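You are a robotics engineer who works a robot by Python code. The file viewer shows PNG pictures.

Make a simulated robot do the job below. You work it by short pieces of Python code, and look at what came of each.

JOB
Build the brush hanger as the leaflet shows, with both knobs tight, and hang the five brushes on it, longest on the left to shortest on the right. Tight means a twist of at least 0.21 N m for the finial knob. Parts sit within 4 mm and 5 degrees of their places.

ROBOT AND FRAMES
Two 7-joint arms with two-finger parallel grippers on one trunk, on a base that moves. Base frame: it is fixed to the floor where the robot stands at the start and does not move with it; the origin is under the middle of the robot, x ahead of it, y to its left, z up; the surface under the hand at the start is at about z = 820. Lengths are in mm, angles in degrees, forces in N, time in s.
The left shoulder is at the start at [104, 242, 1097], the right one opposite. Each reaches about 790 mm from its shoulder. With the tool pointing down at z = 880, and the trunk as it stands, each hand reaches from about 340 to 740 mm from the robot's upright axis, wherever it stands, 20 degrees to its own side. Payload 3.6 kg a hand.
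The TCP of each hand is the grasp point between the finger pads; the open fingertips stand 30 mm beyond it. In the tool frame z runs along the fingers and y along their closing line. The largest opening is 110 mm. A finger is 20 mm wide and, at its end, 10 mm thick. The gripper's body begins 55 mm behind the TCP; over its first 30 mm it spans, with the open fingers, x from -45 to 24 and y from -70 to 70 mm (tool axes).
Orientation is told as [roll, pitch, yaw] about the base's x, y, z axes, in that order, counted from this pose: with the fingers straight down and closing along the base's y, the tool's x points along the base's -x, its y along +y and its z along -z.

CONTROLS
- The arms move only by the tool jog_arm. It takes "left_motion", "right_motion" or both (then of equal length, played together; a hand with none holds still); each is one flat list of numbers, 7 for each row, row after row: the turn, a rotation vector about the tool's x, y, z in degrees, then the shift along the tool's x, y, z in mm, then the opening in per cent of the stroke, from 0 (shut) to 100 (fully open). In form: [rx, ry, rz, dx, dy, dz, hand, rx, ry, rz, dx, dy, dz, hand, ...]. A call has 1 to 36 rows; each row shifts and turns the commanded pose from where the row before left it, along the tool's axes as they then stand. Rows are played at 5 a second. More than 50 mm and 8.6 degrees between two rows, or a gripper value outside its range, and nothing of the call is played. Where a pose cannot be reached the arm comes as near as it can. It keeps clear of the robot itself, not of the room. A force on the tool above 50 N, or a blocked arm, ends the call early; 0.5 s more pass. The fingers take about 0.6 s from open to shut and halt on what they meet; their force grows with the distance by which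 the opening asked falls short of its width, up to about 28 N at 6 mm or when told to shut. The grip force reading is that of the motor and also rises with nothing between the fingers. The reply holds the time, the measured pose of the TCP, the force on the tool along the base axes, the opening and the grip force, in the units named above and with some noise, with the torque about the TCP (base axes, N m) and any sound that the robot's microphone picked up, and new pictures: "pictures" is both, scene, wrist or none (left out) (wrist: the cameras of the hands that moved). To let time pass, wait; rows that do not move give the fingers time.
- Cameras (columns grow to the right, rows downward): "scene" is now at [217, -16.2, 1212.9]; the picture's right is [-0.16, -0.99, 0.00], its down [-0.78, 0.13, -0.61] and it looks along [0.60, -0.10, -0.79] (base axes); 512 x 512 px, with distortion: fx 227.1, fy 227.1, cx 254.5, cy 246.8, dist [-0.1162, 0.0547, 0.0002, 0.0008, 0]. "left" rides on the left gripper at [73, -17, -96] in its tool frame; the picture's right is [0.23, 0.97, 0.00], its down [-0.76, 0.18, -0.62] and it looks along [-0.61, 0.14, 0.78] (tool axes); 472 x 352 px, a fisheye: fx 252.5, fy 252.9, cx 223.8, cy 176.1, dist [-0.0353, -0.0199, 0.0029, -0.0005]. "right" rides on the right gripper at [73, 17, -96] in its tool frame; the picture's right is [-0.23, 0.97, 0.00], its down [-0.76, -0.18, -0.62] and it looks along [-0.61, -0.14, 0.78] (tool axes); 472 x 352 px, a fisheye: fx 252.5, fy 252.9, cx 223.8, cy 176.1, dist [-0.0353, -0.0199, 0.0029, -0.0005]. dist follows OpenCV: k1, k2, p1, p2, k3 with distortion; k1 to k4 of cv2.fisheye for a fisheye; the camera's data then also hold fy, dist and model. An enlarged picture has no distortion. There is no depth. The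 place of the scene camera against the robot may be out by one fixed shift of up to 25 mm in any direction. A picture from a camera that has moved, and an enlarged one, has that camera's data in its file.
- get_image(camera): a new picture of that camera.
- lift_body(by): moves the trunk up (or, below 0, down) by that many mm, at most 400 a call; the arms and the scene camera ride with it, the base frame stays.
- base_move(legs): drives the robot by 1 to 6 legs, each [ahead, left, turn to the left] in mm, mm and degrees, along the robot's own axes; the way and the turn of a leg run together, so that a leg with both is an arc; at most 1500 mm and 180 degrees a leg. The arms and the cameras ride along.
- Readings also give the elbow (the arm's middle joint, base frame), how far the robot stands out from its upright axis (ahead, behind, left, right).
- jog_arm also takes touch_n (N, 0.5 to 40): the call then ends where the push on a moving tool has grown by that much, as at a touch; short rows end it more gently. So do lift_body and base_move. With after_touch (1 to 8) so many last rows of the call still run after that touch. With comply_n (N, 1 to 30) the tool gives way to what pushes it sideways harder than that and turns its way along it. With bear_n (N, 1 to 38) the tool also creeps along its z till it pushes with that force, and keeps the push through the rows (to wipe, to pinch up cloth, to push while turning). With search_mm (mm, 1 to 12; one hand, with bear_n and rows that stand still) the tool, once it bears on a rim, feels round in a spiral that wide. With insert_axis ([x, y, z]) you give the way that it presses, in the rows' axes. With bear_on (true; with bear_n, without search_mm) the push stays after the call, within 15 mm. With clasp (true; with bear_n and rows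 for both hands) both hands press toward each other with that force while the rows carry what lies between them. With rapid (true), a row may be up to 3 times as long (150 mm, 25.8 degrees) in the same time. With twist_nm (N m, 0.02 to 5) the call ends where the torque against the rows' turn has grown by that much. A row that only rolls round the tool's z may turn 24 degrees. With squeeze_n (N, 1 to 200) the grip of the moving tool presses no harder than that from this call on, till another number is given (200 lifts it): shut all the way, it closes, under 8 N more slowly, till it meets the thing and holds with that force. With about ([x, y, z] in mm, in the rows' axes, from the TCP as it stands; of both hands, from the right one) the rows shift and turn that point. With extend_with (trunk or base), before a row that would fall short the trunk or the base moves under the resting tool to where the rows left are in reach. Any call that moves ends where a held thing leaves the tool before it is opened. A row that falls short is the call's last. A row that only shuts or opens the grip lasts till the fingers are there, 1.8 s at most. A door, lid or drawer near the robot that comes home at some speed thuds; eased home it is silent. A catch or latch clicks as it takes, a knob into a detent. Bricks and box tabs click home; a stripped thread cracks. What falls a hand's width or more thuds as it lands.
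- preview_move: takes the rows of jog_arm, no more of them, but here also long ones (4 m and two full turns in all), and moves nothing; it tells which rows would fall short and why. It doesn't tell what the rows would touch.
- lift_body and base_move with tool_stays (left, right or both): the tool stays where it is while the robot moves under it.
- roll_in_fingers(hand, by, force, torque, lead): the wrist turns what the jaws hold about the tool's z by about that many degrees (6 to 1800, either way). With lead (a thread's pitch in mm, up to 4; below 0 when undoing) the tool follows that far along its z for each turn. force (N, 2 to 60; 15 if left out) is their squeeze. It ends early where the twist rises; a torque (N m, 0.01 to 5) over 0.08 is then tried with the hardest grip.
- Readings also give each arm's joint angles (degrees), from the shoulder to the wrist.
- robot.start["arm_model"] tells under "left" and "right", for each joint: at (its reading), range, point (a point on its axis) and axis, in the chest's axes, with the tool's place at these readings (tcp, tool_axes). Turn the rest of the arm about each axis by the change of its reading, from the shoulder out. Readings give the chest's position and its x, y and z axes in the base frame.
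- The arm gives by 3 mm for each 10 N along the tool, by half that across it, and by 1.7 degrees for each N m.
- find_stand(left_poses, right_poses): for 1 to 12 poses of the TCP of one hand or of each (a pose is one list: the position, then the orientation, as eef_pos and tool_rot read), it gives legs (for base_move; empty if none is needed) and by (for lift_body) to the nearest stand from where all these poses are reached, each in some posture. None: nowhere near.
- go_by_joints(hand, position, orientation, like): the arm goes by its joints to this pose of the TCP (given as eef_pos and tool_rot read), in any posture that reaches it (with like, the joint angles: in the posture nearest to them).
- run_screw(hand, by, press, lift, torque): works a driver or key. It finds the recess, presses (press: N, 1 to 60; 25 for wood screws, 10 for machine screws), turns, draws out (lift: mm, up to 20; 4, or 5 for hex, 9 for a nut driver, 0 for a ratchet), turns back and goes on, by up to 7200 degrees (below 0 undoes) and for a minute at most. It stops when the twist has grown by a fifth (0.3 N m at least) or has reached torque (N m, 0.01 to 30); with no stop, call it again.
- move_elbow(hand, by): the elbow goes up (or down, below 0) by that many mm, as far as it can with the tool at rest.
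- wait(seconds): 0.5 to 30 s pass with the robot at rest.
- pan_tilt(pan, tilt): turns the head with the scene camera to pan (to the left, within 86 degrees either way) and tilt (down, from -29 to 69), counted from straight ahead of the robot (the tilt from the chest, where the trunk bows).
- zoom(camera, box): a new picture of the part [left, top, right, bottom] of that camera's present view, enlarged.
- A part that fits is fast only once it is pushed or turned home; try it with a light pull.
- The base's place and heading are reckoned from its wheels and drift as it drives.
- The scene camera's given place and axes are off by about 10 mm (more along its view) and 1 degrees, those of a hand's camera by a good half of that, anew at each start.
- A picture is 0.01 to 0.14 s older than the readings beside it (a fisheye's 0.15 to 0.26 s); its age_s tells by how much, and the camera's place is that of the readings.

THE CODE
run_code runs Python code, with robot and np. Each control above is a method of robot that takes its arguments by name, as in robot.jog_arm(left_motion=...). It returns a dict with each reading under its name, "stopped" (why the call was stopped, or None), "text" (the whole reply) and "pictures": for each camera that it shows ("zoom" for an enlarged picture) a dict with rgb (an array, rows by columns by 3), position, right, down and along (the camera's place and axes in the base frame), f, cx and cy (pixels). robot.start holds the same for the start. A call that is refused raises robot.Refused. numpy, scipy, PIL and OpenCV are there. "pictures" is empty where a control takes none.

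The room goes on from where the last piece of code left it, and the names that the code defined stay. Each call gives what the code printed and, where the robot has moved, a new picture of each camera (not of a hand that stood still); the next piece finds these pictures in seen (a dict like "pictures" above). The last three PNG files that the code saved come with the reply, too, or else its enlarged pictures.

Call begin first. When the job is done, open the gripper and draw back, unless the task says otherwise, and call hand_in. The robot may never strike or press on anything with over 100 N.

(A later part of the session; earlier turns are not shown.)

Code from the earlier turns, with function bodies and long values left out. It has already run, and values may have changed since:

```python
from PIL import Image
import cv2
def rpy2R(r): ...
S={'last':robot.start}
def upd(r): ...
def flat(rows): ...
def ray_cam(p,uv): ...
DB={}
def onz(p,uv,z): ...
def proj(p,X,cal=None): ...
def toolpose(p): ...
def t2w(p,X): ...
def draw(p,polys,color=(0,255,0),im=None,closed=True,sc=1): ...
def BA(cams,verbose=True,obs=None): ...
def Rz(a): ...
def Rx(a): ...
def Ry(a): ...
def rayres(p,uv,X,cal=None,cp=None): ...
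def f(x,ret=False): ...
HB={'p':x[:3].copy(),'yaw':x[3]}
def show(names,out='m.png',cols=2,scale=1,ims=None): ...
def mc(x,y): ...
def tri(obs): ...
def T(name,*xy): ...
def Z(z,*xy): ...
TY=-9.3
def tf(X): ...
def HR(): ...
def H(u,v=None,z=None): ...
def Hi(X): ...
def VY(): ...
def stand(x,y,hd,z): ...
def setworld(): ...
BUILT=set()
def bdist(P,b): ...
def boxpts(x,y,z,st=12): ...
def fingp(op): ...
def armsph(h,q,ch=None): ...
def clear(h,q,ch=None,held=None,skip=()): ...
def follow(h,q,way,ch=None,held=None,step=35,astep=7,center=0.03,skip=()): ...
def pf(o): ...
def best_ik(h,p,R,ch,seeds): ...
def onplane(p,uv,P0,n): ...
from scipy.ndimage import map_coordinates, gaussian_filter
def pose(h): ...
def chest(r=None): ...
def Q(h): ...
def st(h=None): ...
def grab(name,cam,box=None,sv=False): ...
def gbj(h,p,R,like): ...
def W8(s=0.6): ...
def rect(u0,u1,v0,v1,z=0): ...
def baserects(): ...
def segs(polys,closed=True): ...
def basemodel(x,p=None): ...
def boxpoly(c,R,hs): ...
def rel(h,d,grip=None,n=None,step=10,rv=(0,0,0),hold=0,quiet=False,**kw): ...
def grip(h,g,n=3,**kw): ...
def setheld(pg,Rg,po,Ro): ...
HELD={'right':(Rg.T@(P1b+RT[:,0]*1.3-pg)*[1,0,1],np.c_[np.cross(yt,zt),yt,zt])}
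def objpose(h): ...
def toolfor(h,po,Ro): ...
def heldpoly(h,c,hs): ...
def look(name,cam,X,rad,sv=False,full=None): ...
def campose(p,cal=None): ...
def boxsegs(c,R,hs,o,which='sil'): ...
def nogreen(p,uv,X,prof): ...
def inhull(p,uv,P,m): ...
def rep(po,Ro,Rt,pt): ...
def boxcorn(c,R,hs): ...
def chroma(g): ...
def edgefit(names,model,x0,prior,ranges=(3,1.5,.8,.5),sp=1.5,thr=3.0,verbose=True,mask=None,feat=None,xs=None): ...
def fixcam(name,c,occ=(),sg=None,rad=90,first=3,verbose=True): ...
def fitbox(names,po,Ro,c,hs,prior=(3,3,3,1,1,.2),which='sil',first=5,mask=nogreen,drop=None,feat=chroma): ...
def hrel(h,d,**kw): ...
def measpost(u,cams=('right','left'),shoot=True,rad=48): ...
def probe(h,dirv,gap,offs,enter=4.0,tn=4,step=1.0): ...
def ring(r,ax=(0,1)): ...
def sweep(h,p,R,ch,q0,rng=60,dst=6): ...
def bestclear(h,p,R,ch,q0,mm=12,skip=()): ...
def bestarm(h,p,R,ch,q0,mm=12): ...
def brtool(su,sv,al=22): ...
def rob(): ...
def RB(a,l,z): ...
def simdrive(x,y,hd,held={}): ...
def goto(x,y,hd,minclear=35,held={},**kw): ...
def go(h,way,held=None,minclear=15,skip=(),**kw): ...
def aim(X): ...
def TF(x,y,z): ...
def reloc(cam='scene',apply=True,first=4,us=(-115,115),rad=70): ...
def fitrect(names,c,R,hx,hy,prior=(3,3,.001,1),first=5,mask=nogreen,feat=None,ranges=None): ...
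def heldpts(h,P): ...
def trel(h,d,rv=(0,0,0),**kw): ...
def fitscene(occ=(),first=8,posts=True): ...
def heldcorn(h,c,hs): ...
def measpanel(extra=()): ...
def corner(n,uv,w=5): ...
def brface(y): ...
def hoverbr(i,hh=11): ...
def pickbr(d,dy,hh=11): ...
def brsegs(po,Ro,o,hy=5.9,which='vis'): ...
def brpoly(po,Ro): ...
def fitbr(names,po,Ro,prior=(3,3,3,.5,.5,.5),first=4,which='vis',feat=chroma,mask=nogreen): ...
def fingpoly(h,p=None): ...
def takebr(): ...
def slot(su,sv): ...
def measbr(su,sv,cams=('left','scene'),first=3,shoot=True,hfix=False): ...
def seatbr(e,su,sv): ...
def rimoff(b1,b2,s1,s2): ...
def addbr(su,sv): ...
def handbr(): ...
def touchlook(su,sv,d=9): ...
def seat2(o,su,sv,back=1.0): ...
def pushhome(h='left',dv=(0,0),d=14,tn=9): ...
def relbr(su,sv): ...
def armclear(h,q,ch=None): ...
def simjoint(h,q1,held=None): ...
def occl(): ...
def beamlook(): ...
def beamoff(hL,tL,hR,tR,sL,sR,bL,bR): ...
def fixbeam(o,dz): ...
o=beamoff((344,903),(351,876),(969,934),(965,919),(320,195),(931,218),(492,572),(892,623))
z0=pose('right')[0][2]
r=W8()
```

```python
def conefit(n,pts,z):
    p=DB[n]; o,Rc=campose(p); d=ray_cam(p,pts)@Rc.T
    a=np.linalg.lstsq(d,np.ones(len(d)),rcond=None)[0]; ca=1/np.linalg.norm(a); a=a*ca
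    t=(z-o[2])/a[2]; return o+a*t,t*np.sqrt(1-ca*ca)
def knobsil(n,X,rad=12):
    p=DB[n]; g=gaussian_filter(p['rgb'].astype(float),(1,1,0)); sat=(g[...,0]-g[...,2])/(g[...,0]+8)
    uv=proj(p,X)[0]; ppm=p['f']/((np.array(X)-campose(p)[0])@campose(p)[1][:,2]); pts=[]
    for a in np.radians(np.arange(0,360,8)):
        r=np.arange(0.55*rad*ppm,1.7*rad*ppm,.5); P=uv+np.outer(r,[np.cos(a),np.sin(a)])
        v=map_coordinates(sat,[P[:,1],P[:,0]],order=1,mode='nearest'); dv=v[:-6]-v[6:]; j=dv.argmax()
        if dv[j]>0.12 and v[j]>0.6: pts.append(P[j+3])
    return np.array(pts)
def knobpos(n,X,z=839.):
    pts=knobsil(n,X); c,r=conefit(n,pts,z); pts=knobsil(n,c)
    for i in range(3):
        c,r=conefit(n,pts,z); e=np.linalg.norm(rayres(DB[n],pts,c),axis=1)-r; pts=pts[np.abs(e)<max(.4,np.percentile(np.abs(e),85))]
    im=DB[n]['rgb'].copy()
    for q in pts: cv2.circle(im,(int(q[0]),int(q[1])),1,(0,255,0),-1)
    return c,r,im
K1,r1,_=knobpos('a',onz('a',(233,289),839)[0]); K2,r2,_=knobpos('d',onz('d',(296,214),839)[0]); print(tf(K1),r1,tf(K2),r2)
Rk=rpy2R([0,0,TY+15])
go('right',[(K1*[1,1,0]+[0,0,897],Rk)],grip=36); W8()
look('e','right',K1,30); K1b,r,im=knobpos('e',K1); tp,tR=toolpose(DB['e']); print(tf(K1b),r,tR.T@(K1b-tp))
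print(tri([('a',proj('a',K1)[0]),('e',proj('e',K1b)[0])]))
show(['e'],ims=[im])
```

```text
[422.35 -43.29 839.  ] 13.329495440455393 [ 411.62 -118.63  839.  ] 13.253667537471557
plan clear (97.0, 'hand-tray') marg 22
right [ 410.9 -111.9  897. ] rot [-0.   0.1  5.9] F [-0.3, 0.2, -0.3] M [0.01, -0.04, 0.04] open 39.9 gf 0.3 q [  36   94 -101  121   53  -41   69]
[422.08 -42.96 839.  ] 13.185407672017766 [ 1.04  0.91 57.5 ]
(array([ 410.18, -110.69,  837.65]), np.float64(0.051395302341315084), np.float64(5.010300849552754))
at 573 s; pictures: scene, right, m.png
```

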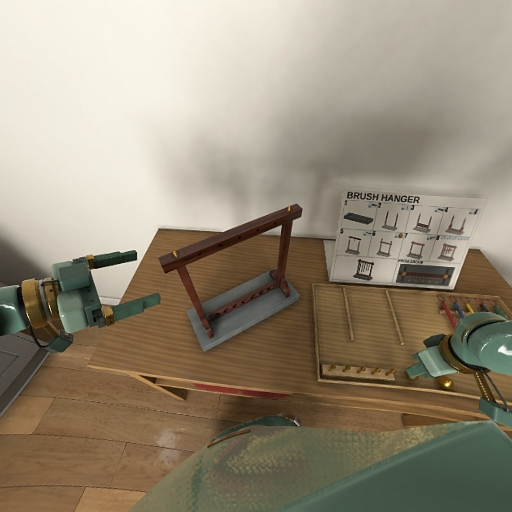

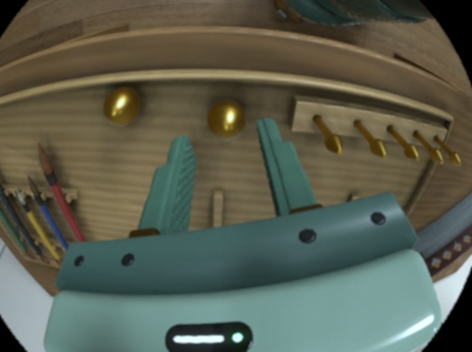

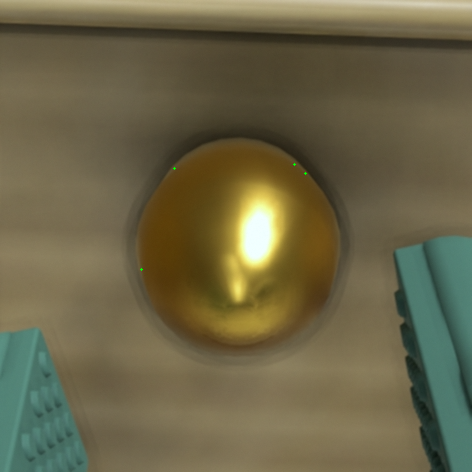

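```python
c,r=conefit('e',[(137,245),(340,240),(240,138),(238,352)],839.); print(tR.T@(c-tp),r)
def pickknob(c,tp):
    d=c-tp; d[2]=0; rel('right',d,n=1,quiet=True)
    r=rel('right',[0,0,858.5-pose('right')[0][2]],touch_n=3,step=5); assert not r['stopped']
    W8(); look('a','right',pose('right')[0]-[0,0,20],25)
    r=grip('right',0,squeeze_n=28); W8(); look('b','right',pose('right')[0]-[0,0,20],25); assert 22<r['right_opening']<28
    HELD['right']=(np.array([0,0,pose('right')[0][2]-825]),np.diag([1.,-1,-1]))
    rel('right',[0,0,80],step=15)
    show(['a','b'],ims=[draw(n,[t2w(n,[[0,0,0],[0,0,40]]),t2w(n,[[0,0,19.5]])]) for n in 'ab'])
pickknob(c,tp)
```

```text
[ 1.08  1.13 57.5 ] 13.800574162120311
right [ 409.1 -109.4  858.5] rot [0.1 0.1 5.9] F [-0.5, -0.5, -0.9] M [0.02, -0.02, 0.01] open 39.9 gf 0.0 q [  34   87 -103  114   47  -37   74]
right [ 409.2 -109.7  858.4] rot [0.  0.1 6. ] F [0.3, -1.3, 0.4] M [0.0, 0.03, 0.02] open 26.7 gf 28.1 q [  34   87 -103  114   47  -37   74]
right [ 411.  -110.2  937.6] rot [0.  0.1 6. ] F [0.5, -0.2, -1.8] M [0.01, -0.03, 0.0] open 26.7 gf 27.7 q [  41  101 -101  128   59  -45   65]
at 579 s; pictures: scene, right, m.png
```

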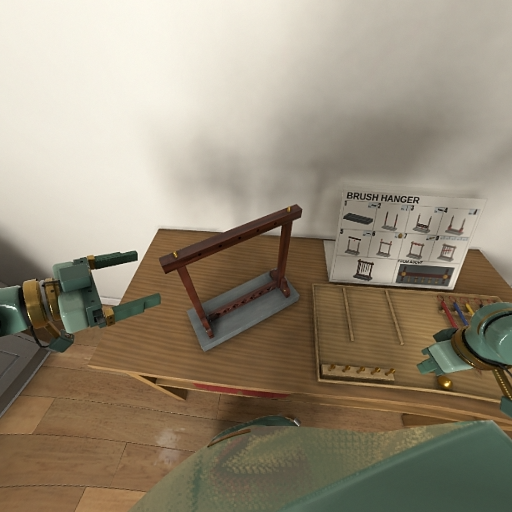

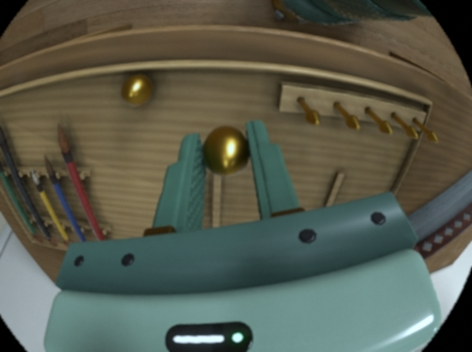

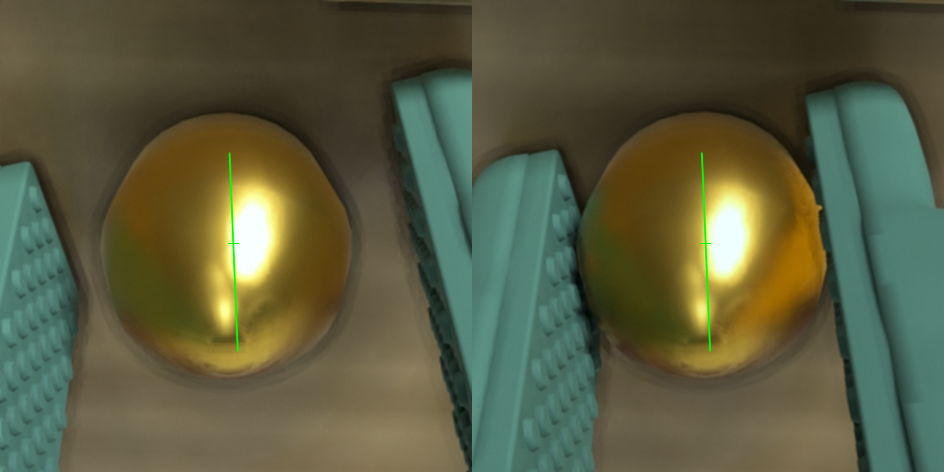

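```python
KNP=boxpts((-14,14),(-14,14),(0,36),10); hp=heldpts('right',KNP)
Rk=rpy2R([0,0,HB['yaw']+180]); zk=HELD['right'][0][2]
go('right',[(np.array([480,-60,1100.]),rpy2R([0,0,60])),(H(80,-110,375),Rk),(H(-115,-20,375),Rk),(H(-127,4,322+zk),Rk)],held=hp,minclear=8,step=30); W8()
def knoblook(u):
    look('a','scene',H(u,0,320),26); look('c','left',H(u,0,318),26); show(['a','c'],scale=1.25)
knoblook(-125.3)
```

```text
plan clear (10.0, 'held-postL') marg 2
right [ 585.7  421.7 1205.6] rot [  0.2  -0.2 115.9] F [-0.9, 0.5, -0.6] M [0.0, -0.02, -0.02] open 26.7 gf 27.6 q [  87    4  -74   86  132 -133   26]
at 588 s; pictures: scene, right, m.png
```

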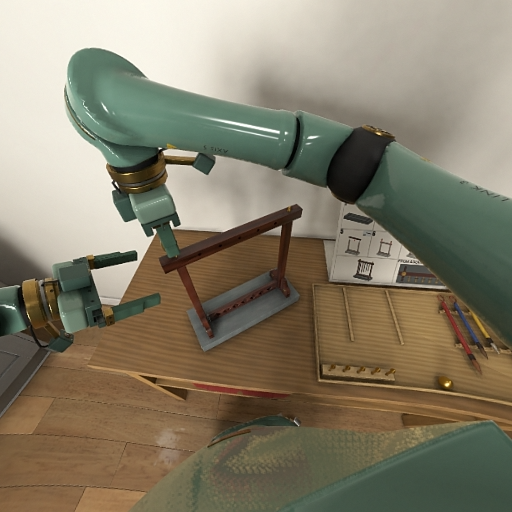

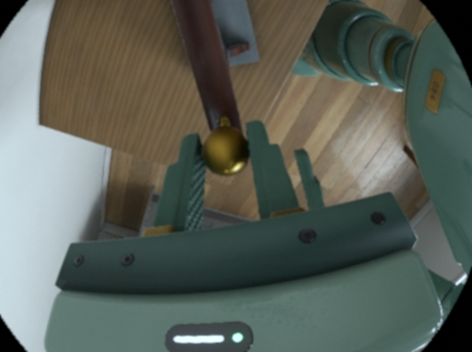

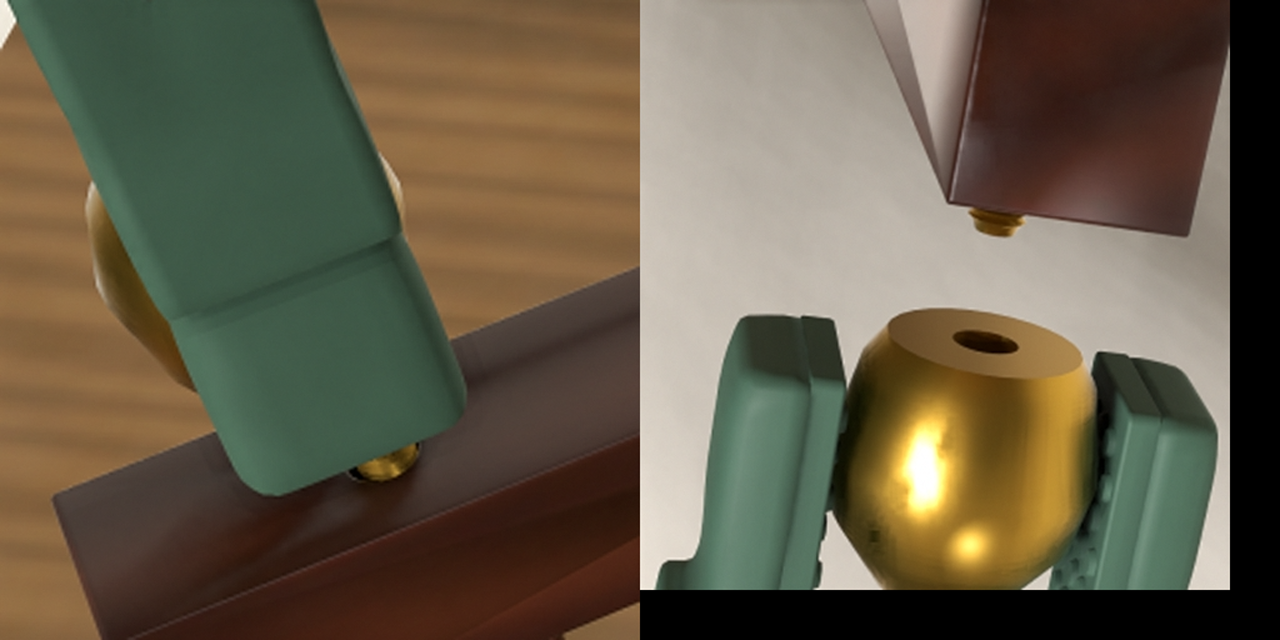

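```python
u=-125.3
def axisu(p1,p2,v):
    n,a=mc(*p1); _,b=mc(*p2); d=ray_cam(DB[n],[a,b]); d=d.mean(0); uv=d[:2]/d[2]*DB[n]['f']+[DB[n]['cx'],DB[n]['cy']]
    return Hi(onplane(n,uv,H(0,v,0),HR()[:,1])[0])
a=Hi(onplane(*mc(985,342),H(u,0,0),HR()[:,0])[0]); b=Hi(onplane(*mc(995,232),H(u,0,0),HR()[:,0])[0]); print('hole-tip',a-b)
sb=Hi(Z(HB['p'][2]+298.5,(386,455))[0]); print('stud',sb)
k=axisu((93,280),(392,165),sb[1]+(a-b)[1]); print('knob',k)
look('b','right',H(u,0,315),30); tp,tR=toolpose(DB['b']); print(Hi(tp))
show(['b'],ims=[draw('b',[t2w('b',[[0,0,0],[0,0,57]]),t2w('b',[[0,0,45.5]]),t2w('b',[[0,0,57]])])],scale=1.3)
```

```text
hole-tip [ 0.    1.14 11.69]
stud [-124.94    0.91  298.5 ]
knob [-128.28    2.05  333.56]
[-127.56    4.86  355.15]
at 588 s; pictures: m.png
```

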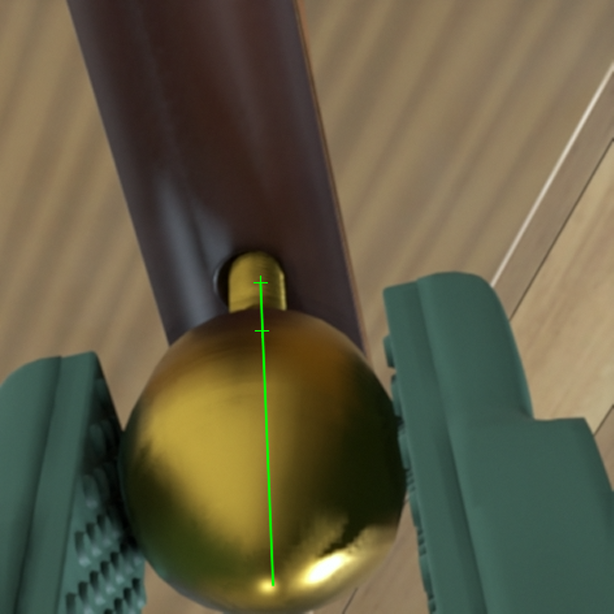

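```python
hrel('right',[1.5,-1.0,-7],n=3,quiet=True); W8(); look('c','left',H(u,0,315),20)
go('left',[(H(-200,-55,290),rpy2R([0,-68,HB['yaw']+48]))],minclear=20); W8(); look('d','left',H(u,0,315),20)
show(['c','d'],scale=1.3)
```

```text
q [-16.  -3. -19. 144.  30. -78.   6.] marg 0 err 40.9 dq 14 clear 86.8 hand-beam
Traceback (most recent call last):
  File "code127", line 3, in <module>
    go('left',[(H(-200,-55,290),rpy2R([0,-68,HB['yaw']+48]))],minclear=20); W8(); look('d','left',H(u,0,315),20)
    ~~^^^^^^^^^^^^^^^^^^^^^^^^^^^^^^^^^^^^^^^^^^^^^^^^^^^^^^^^^^^^^^^^^^^^
  File "code57", line 20, in go
    if min(a[4][0] for a in o)<minclear or max(a[2] for a in o)>2: pf(o); raise RuntimeError('plan')
                                                                          ^^^^^^^^^^^^^^^^^^^^^^^^^^
RuntimeError: plan
at 590 s; pictures: scene, right, 1121_zoom.png
```

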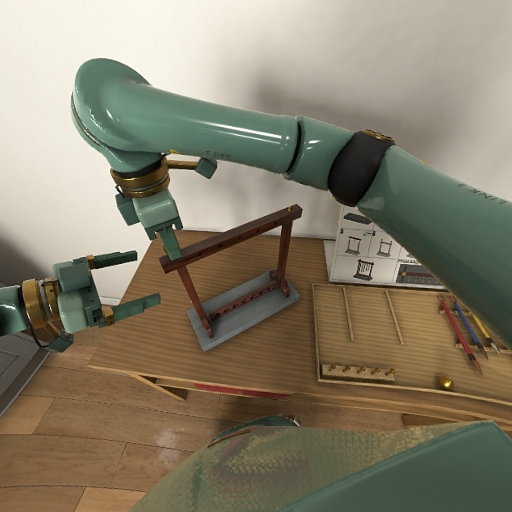

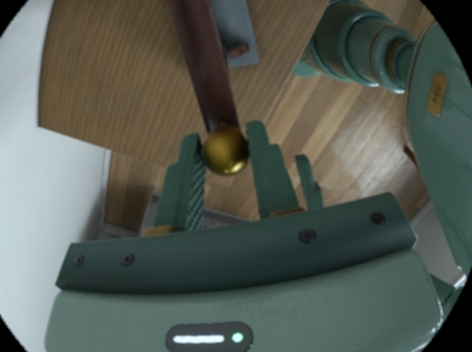

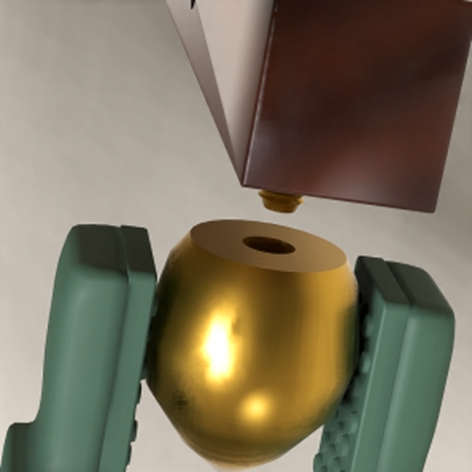

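```python
go('left',[(H(-205,80,295),rpy2R([0,-66,HB['yaw']-42]))],minclear=20); W8(); look('d','left',H(u,0,315),20)
show(['c','d'],scale=1.3)
```

```text
plan clear (104.7, 'hand-beam') marg 7
left [ 618.4  526.1 1146.2] rot [   0.3  -66.2 -106.2] F [0.9, -0.7, -0.1] M [-0.03, -0.02, 0.02] open 109.9 gf 0.1 q [  55   23  -35   63  158 -132  -35]
at 592 s; pictures: scene, left, m.png
```

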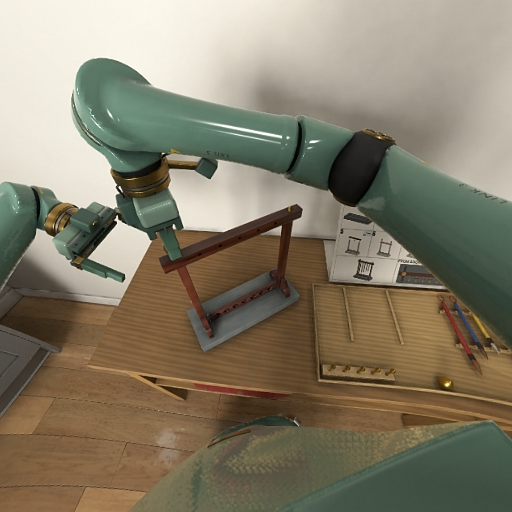

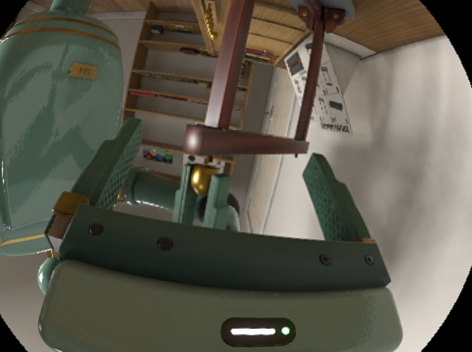

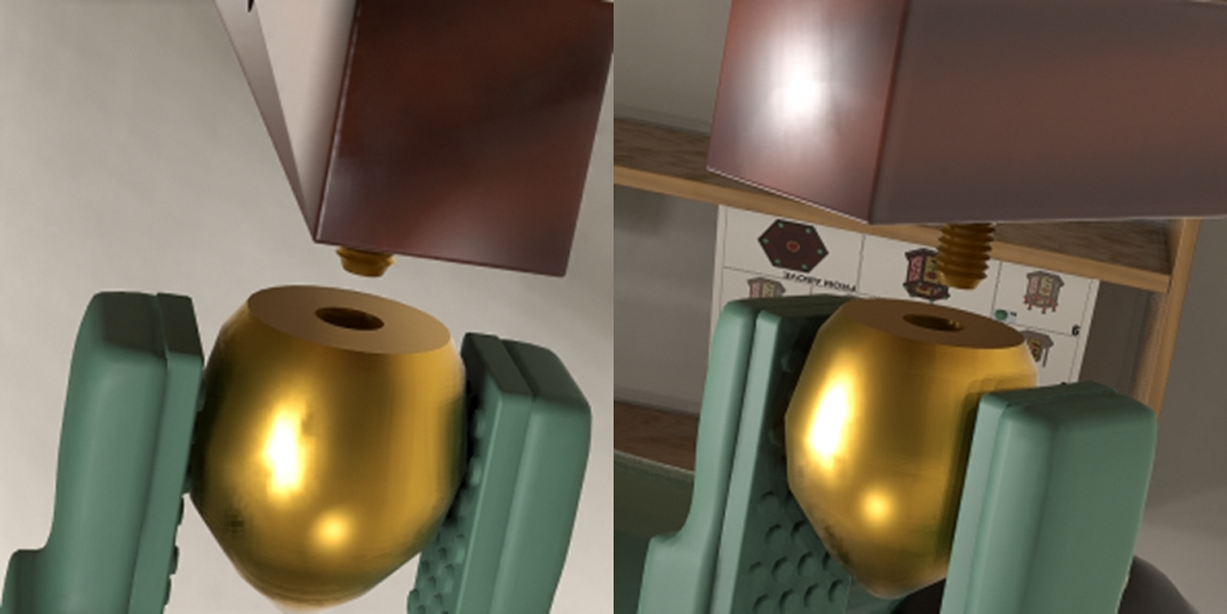

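```python
def reloff(X,pairs):
    A=np.zeros((3,3));b=np.zeros(3);L=[]
    for pa,pb in pairs:
        n,ua=mc(*pa);_,ub=mc(*pb); o,Rc=campose(DB[n]); da,db=ray_cam(DB[n],[ua,ub])@Rc.T; D=np.linalg.norm(np.array(X)-o)
        M=np.eye(3)-np.outer(da,da); e=M@(da-db)*D; A+=M;b+=e;L.append((M,e))
    x=np.linalg.solve(A,b); print('offset uvz',x@HR(),'res',[round(float(np.linalg.norm(M@x-e)),2) for M,e in L]); return x
x=reloff(H(u,0,311),[((349,318),(366,269)),((933,321),(963,284))])
rel('right',-x*[1,1,0],n=2,hold=1,quiet=True); z0=pose('right')[0][2]
r=rel('right',[0,0,-10],step=.8,touch_n=3,hold=1); print(z0-pose('right')[0][2]); W8()
look('d','left',H(u,0,312),20); show(['d'],scale=1.3)
```

```text
offset uvz [-2.45 -1.17  4.4 ] res [0.01, 0.01]
right [ 586.5  417.9 1188.6] rot [  0.3   0.  115.9] F [-0.4, 0.8, -1.7] M [0.02, 0.0, 0.01] open 26.7 gf 28.1 q [  85    5  -74   87  130 -132   24]
11.200000000000273
at 597 s; pictures: scene, right, m.png
```

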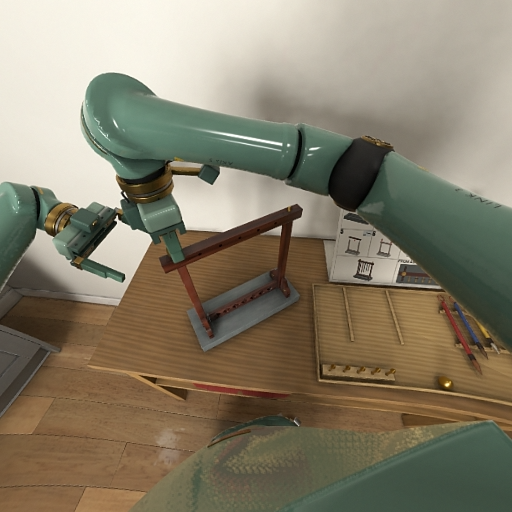

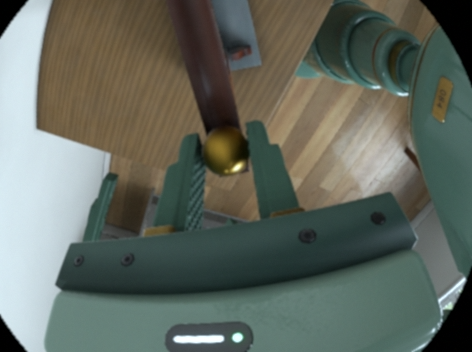

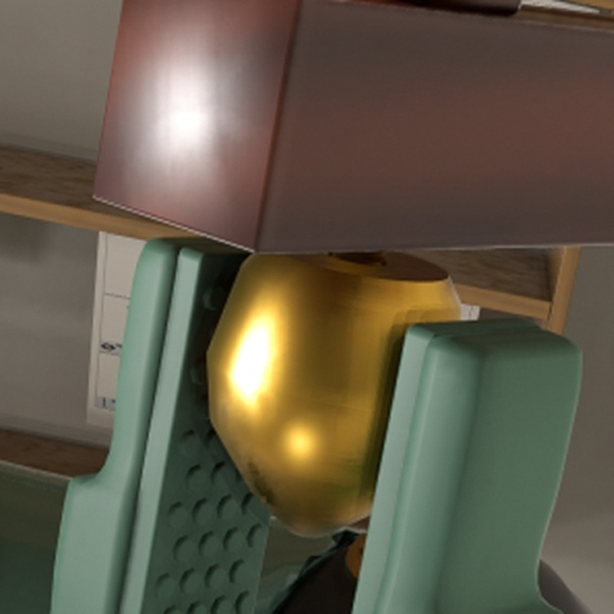

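```python
z0=pose('right')[0][2]
r=rel('right',[0,0,-7],step=.6,touch_n=3,hold=1); print(z0-pose('right')[0][2])
go('left',[(H(-215,60,300),rpy2R([0,-55,HB['yaw']-25]))],minclear=20); W8()
look('d','left',H(u,0,308),20); show(['d'],scale=1.3)
```

```text
right [ 586.9  417.8 1188.6] rot [  0.4   0.  115.9] F [-0.2, 0.0, -1.3] M [-0.04, 0.0, -0.01] open 26.7 gf 28.1 q [  85    5  -74   87  130 -132   24]
STOPPED: stopped in row 5 (right hand): the force on the tool changed by as much as was asked; the commanded pose now lies on the row's line, as far along as the tool got
0.0
plan clear (116.5, 'hand-beam') marg 15
left [ 595.1  525.5 1151.3] rot [  0.4 -55.2 -88.9] F [0.3, 0.2, 0.7] M [-0.02, 0.03, -0.03] open 109.9 gf 0.1 q [  44   31  -28   92  134 -112  -24]
at 600 s; pictures: scene, left, m.png
```

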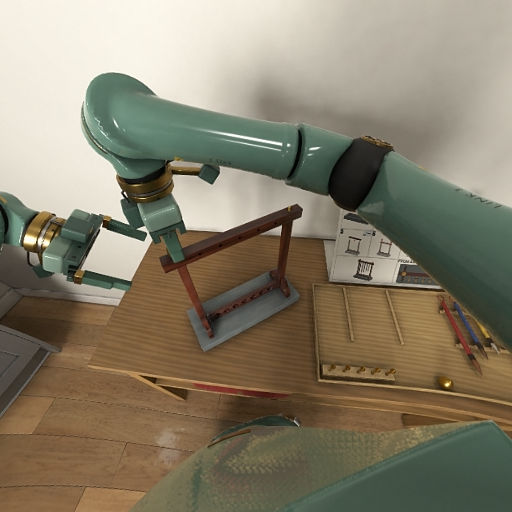

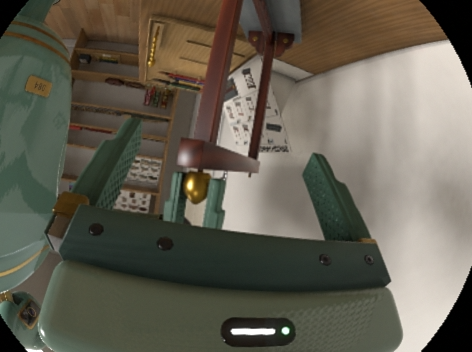

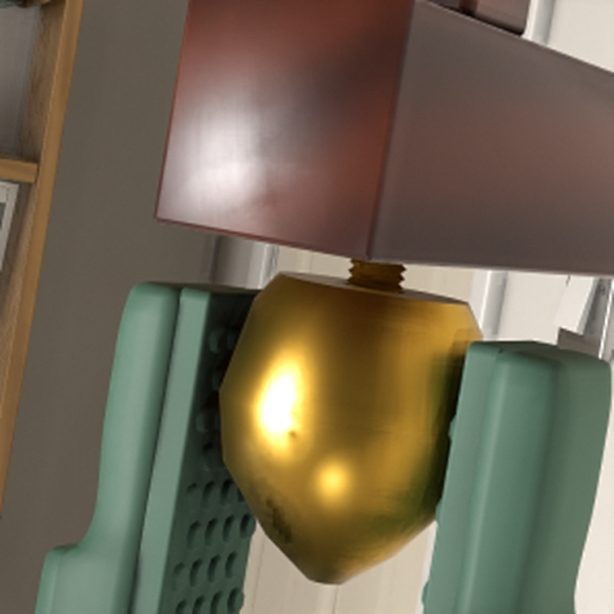

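```python
def knobview(n):
    W8(); p=look(n,'right',pose('right')[0]-[0,0,20],22); return draw(n,[t2w(n,[[0,0,0],[0,0,40]]),t2w(n,[[0,0,19.5]])])
grip('right',36,quiet=True); i1=knobview('a')
rel('right',[0,0,0],rv=(0,0,90)); i2=knobview('b')
show(['a','b'],ims=[i1,i2],scale=1.3)
```

```text
right [ 585.7  417.5 1189.4] rot [   0.4    0.2 -153.7] F [0.3, 1.0, -0.5] M [0.01, 0.0, -0.02] open 39.5 gf 0.1 q [  82    4  -70   87  131 -139  -61]
at 605 s; pictures: scene, right, m.png
```

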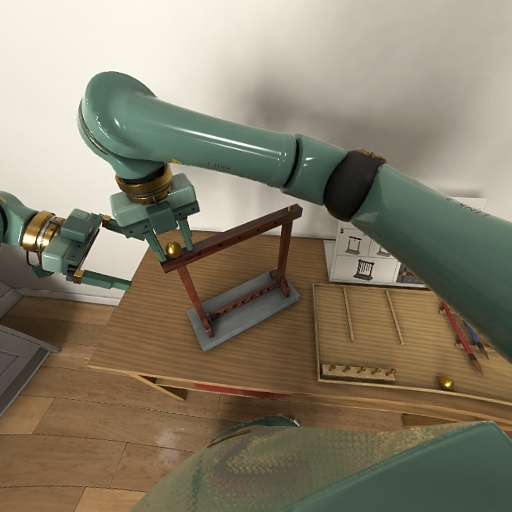

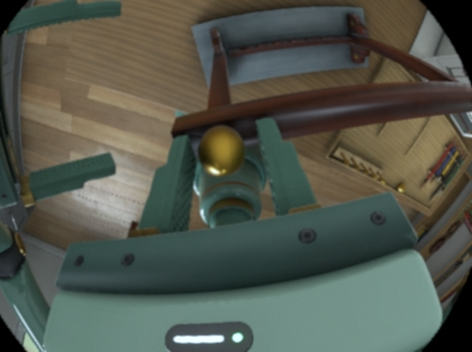

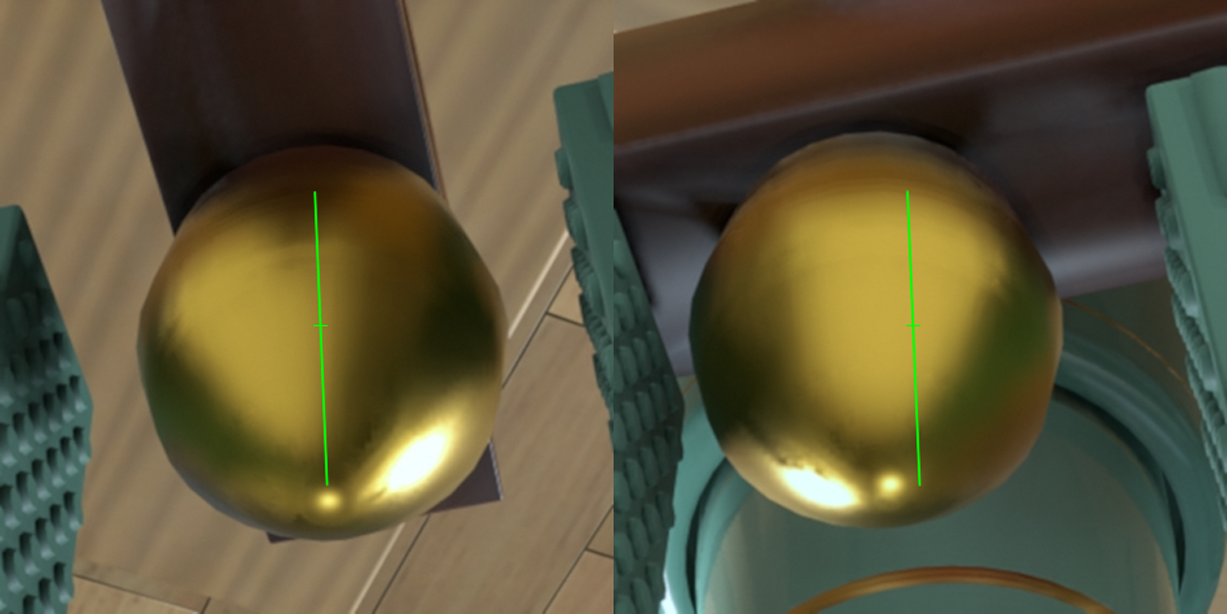

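```python
trel('right',[0,-2.4,0],n=2,quiet=True); i1=knobview('a'); st('right')
r=upd(robot.roll_in_fingers(hand='right',by=360,force=15,torque=0.08,lead=1.0)); print([l for l in r['text'].split('\n') if not l.startswith(('left','chest','trunk','robot x','stands','head'))])
i2=knobview('b'); look('d','left',H(u,0,308),20)
show(['a','b','d'],cols=3,ims=[i1,i2,DB['d']['rgb']])
```

```text
right [ 584.2  421.2 1189.9] rot [   0.5    0.2 -153.9] F [-0.5, -0.2, -0.1] M [0.01, 0.0, 0.02] open 39.5 gf 0.1 q [  82    4  -70   87  131 -139  -61]
['time: 624.5', 'right_eef_pos: [584.5, 416.3, 1188.8]', 'right_tool_rot: [-0.6, 0.0, 25.7]', 'right_contact_force: [0.3, -0.8, 0.2]', 'right_mean force: [-0.14, -0.08, -0.52]', 'right_moment: [0.02, 0.0, -0.02]', 'right_opening: 41.4', 'right_grip_force: 0.0', 'right_joint angles: [111.3, 4.1, -107.0, 86.6, 137.2, -91.7, 91.2]', 'right_elbow: [552.8, 136.7, 1435.8]', 'fingers rolled: 360.0', 'strokes: 3']
at 625 s; pictures: scene, right, m.png
```

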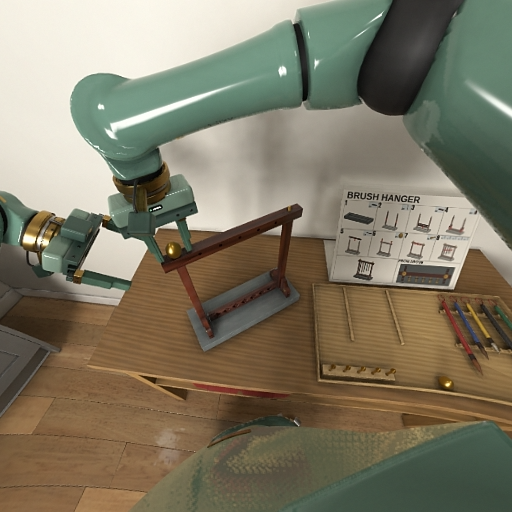

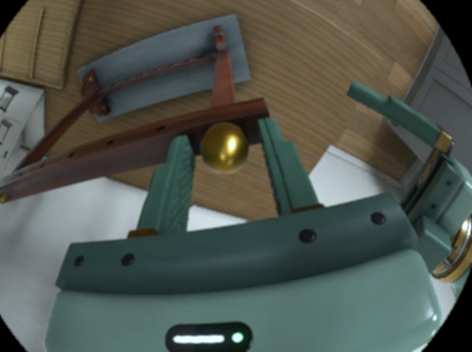

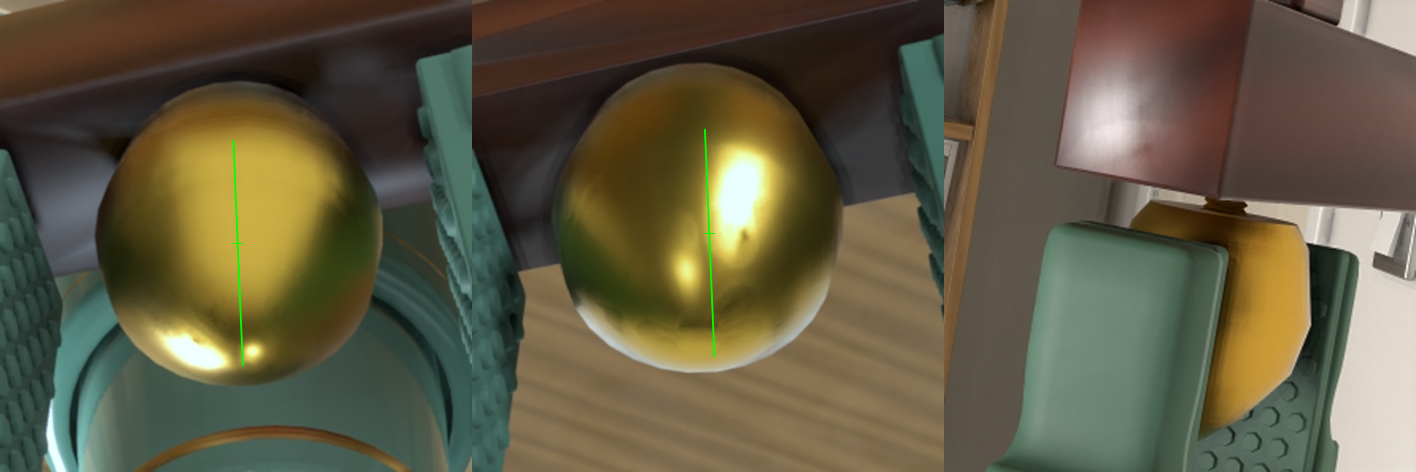

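```python
def brief(r): print([l for l in r['text'].split('\n') if not l.startswith(('left','chest','trunk','robot x','stands','head','right_elbow','right_grip','right_contact'))])
r=upd(robot.roll_in_fingers(hand='right',by=1800,force=15,torque=0.08,lead=1.0)); brief(r)
i2=knobview('b'); look('d','left',H(u,0,308),20)
show(['b','d'],ims=[i2,DB['d']['rgb']])
```

```text
['time: 696.1', 'right_eef_pos: [584.0, 417.1, 1184.0]', 'right_tool_rot: [-0.4, 0.4, 98.0]', 'right_mean force: [0.43, -0.08, 0.19]', 'right_moment: [-0.03, 0.03, 0.0]', 'right_opening: 41.3', 'right_joint angles: [99.5, 5.9, -93.0, 86.4, 131.0, -107.4, 28.9]', 'fingers rolled: 1045.0', 'strokes: 9', 'stopped: the twist at the wrist rose to the torque asked for']
at 697 s; pictures: scene, right, m.png
```

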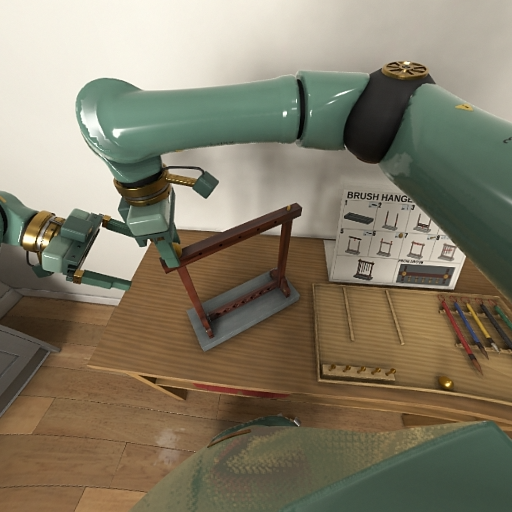

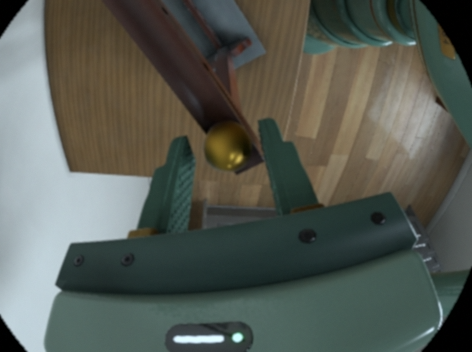

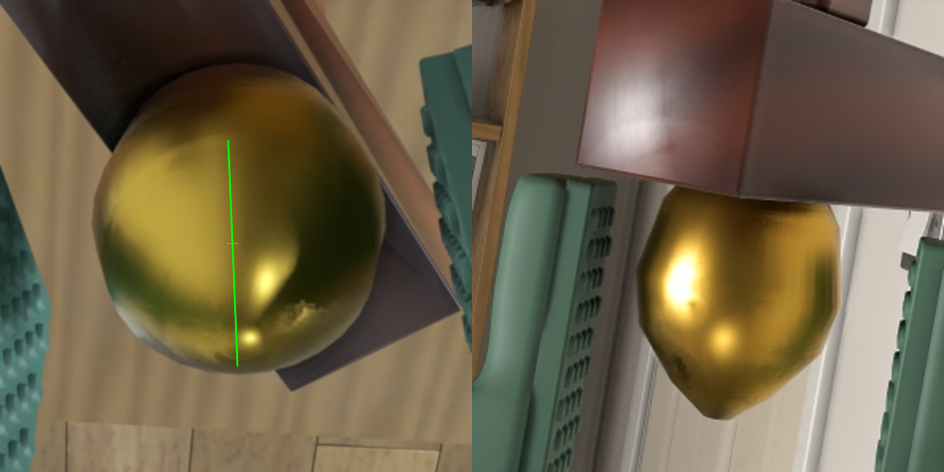

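```python
def meanM(h,n=5):
    return np.mean([W8(.5)[h+'_moment'] for i in range(n)],0)
def tighten(h,target=0.28,maxdeg=110):
    m0=meanM(h); r=grip(h,0,squeeze_n=200); m1=meanM(h,3); print('zero',m0,m1,S['last'][h+'_mean force']); tot=0; mz=0; log=[]
    while tot<maxdeg:
        a=4 if mz<target-0.1 else 2
        r=upd(robot.jog_arm(**{h+'_motion':flat([[0,0,a/2,0,0,a/720,0]]*2+[[0]*7])})); tot+=a
        mz=r[h+'_moment'][2]-m0[2]
        if mz>target-0.07: mz=meanM(h,3)[2]-m0[2]
        log.append((tot,round(float(mz),3))); ex=[l for l in r['text'].split('\n') if 'sound' in l or 'crack' in l or 'heard' in l]
        if ex or r['stopped']: print(ex,r['stopped']); break
        if mz>=target: break
    print(log); print('final',meanM(h,6)-m0,S['last'][h+'_mean force']); st(h)
trel('right',[1.8,0.8,-0.5],n=2,quiet=True)
tighten('right')
```

```text
right [ 585.4  419.7 1183.8] rot [-0.3  0.4 98.1] F [-1.1, 0.0, -0.1] M [0.05, -0.01, 0.0] open 27.0 gf 28.1 q [ 100    6  -93   87  131 -107   29]
zero [-0.01  0.01  0.  ] [ 0.01  0.01 -0.02] [-0.54, 0.87, 0.64]
[(4, 0.096), (8, 0.066), (12, 0.096), (16, 0.126), (20, 0.106), (24, 0.086), (28, 0.136), (32, 0.156), (36, 0.166), (40, 0.146), (44, 0.206), (46, 0.186), (48, 0.146), (52, 0.206), (54, 0.126), (58, 0.129), (62, 0.176), (66, 0.156), (70, 0.146), (74, 0.159), (78, 0.156), (82, 0.186), (84, 0.166), (88, 0.103), (92, 0.156), (96, 0.176), (100, 0.206), (102, 0.186), (104, 0.179), (108, 0.183), (110, 0.199)]
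final [0.06 0.   0.12] [-1.3, 2.81, 1.29]
right [ 585.   420.7 1185. ] rot [  0.1  -0.6 -11.7] F [-1.6, 2.9, 1.6] M [0.06, 0.01, 0.12] open 27.0 gf 28.5 q [ 117    2 -115   87  141  -82  123]
at 752 s; pictures: scene, right
```

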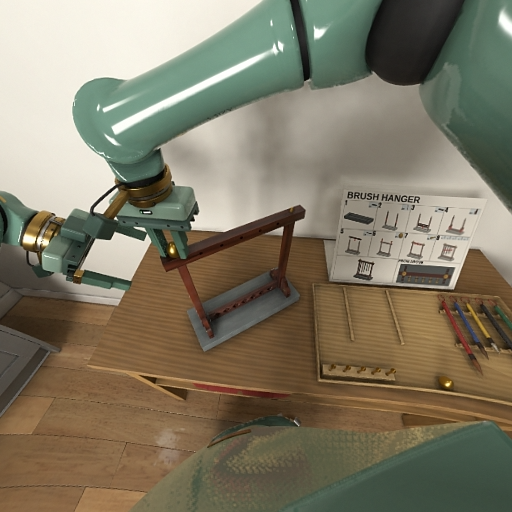

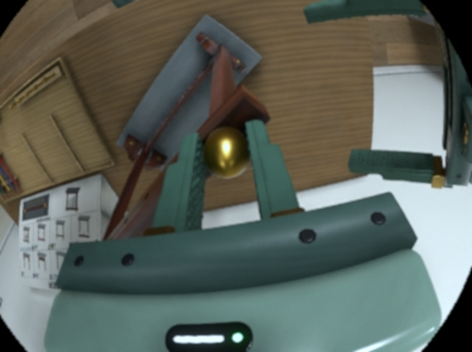

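```python
look('a','scene',H(-125,0,300),40); look('b','scene',H(125,0,300),40); look('c','scene',H(-115,0,15),70); look('d','scene',H(115,0,15),70)
mp=boxpoly(H(0,0,287.25),HR(),[156,11,11.25])+[H(r) for r in baserects()[-1:]]
show(list('abcd'),ims=[draw(n,mp) for n in 'abcd'])
```

```text
at 752 s; pictures: m.png
```

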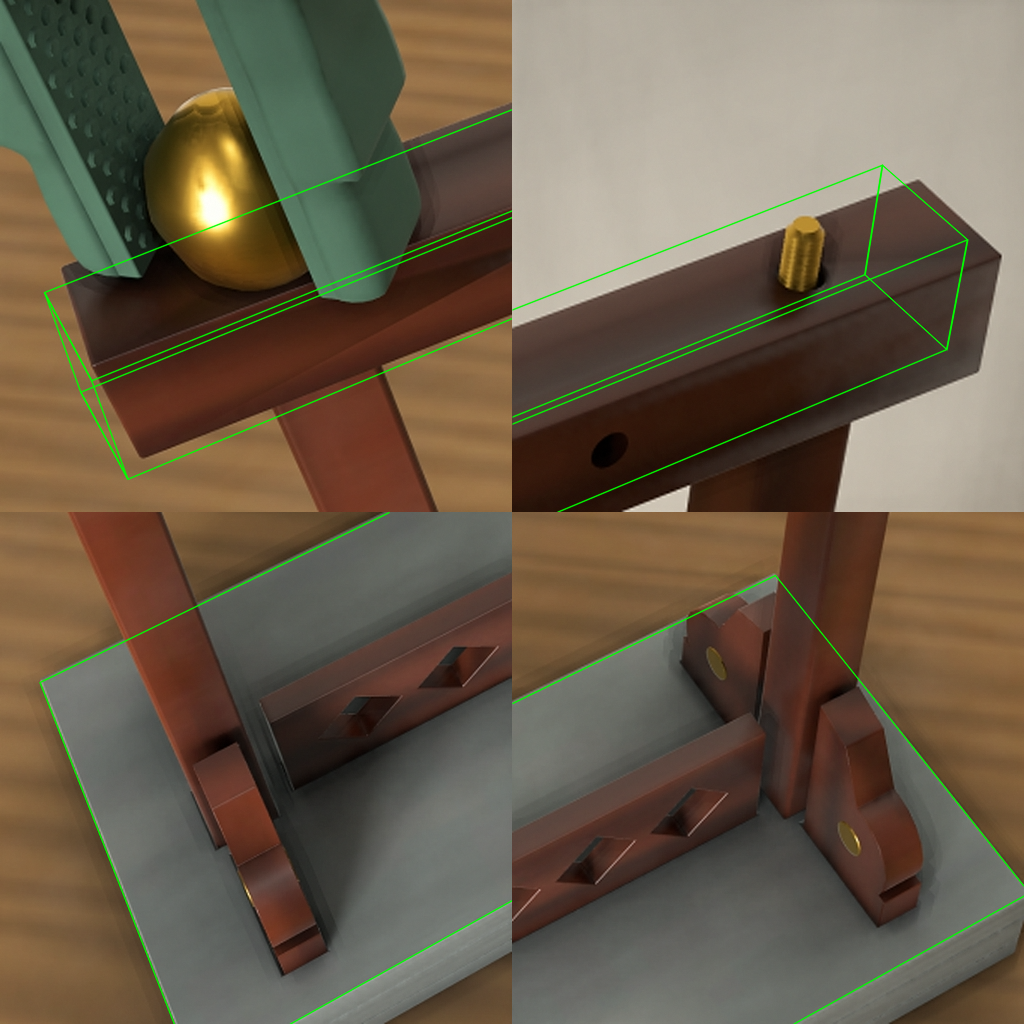

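```python
grip('right',38); rel('right',[0,0,0],rv=(0,0,128)); i1=knobview('e'); look('a','scene',H(-125,0,300),40); look('b','scene',H(125,0,300),40)
show(list('eab'),cols=3,ims=[i1]+[draw(n,mp) for n in 'ab'])
```

```text
right [ 586.2  418.5 1184.2] rot [  0.   -0.6 -11.8] F [0.3, 0.2, 0.1] M [-0.01, 0.0, -0.02] open 41.9 gf 0.1 q [ 117    2 -115   87  141  -82  123]
right [ 586.4  420.2 1185.6] rot [  0.2  -0.6 116.2] F [0.3, 0.3, -0.4] M [-0.04, 0.03, 0.01] open 41.9 gf 0.1 q [  97    7  -90   87  130 -110   12]
at 757 s; pictures: scene, right, m.png
```

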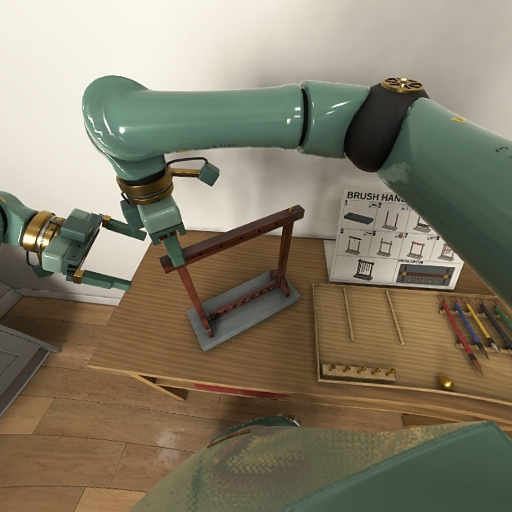

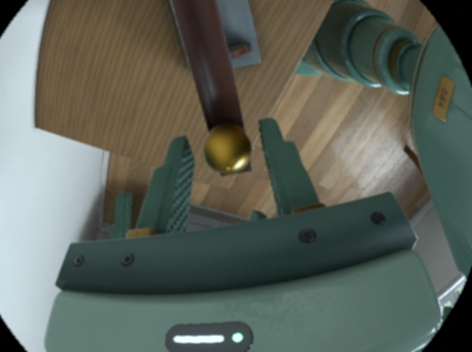

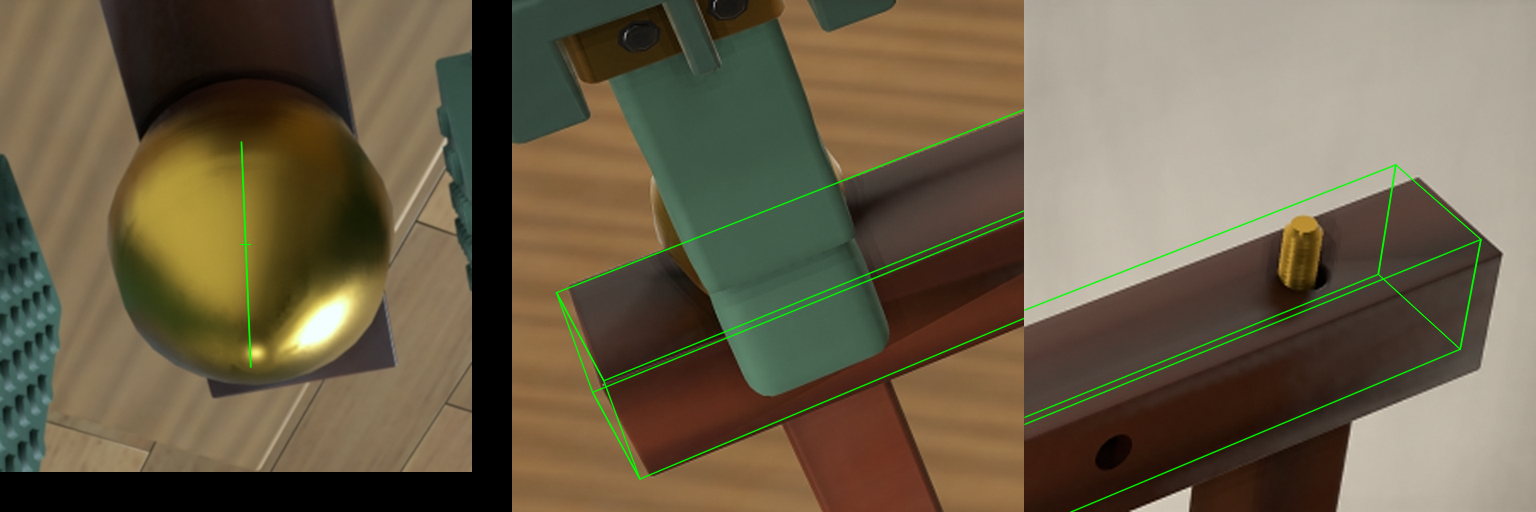

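```python
trel('right',[0.8,0.5,0],n=1,quiet=True)
m0=meanM('right',4); grip('right',0); W8()
seq=[];ms=[]
for k in range(8):
    if k: r=upd(robot.jog_arm(right_motion=flat([[0,0,2,0,0,0,0]]*2+[[0]*7]))); ms.append(round(r['right_moment'][2]-m0[2],2))
    W8(.5); grab(f'k{k}','right',[196,120,256,180]); seq.append(f'k{k}')
print(ms,S['last']['right_mean force'])
ims=[]
for n in seq:
    g=DB[n]['rgb'].astype(float); pol=cv2.warpPolar(DB[n]['rgb'],(240,720),(240,236),240,cv2.WARP_POLAR_LINEAR+cv2.INTER_CUBIC)
    ims.append(cv2.resize(np.ascontiguousarray(pol[:,160:215].transpose(1,0,2)),(1440,110),interpolation=cv2.INTER_CUBIC))
Image.fromarray(np.vstack(ims)).save('pol.png'); show(['k0','k4'])
```

```text
right [ 586.3  419.3 1185.6] rot [  0.3  -0.6 116.2] F [0.0, 0.4, 1.7] M [-0.04, 0.04, 0.0] open 27.1 gf 28.0 q [  97    7  -90   87  131 -110   12]
[np.float64(0.13), np.float64(0.07), np.float64(0.03), np.float64(0.02), np.float64(0.19), np.float64(0.22), np.float64(0.27)] [-0.26, 1.61, 0.25]
at 771 s; pictures: scene, right, pol.png, m.png
```

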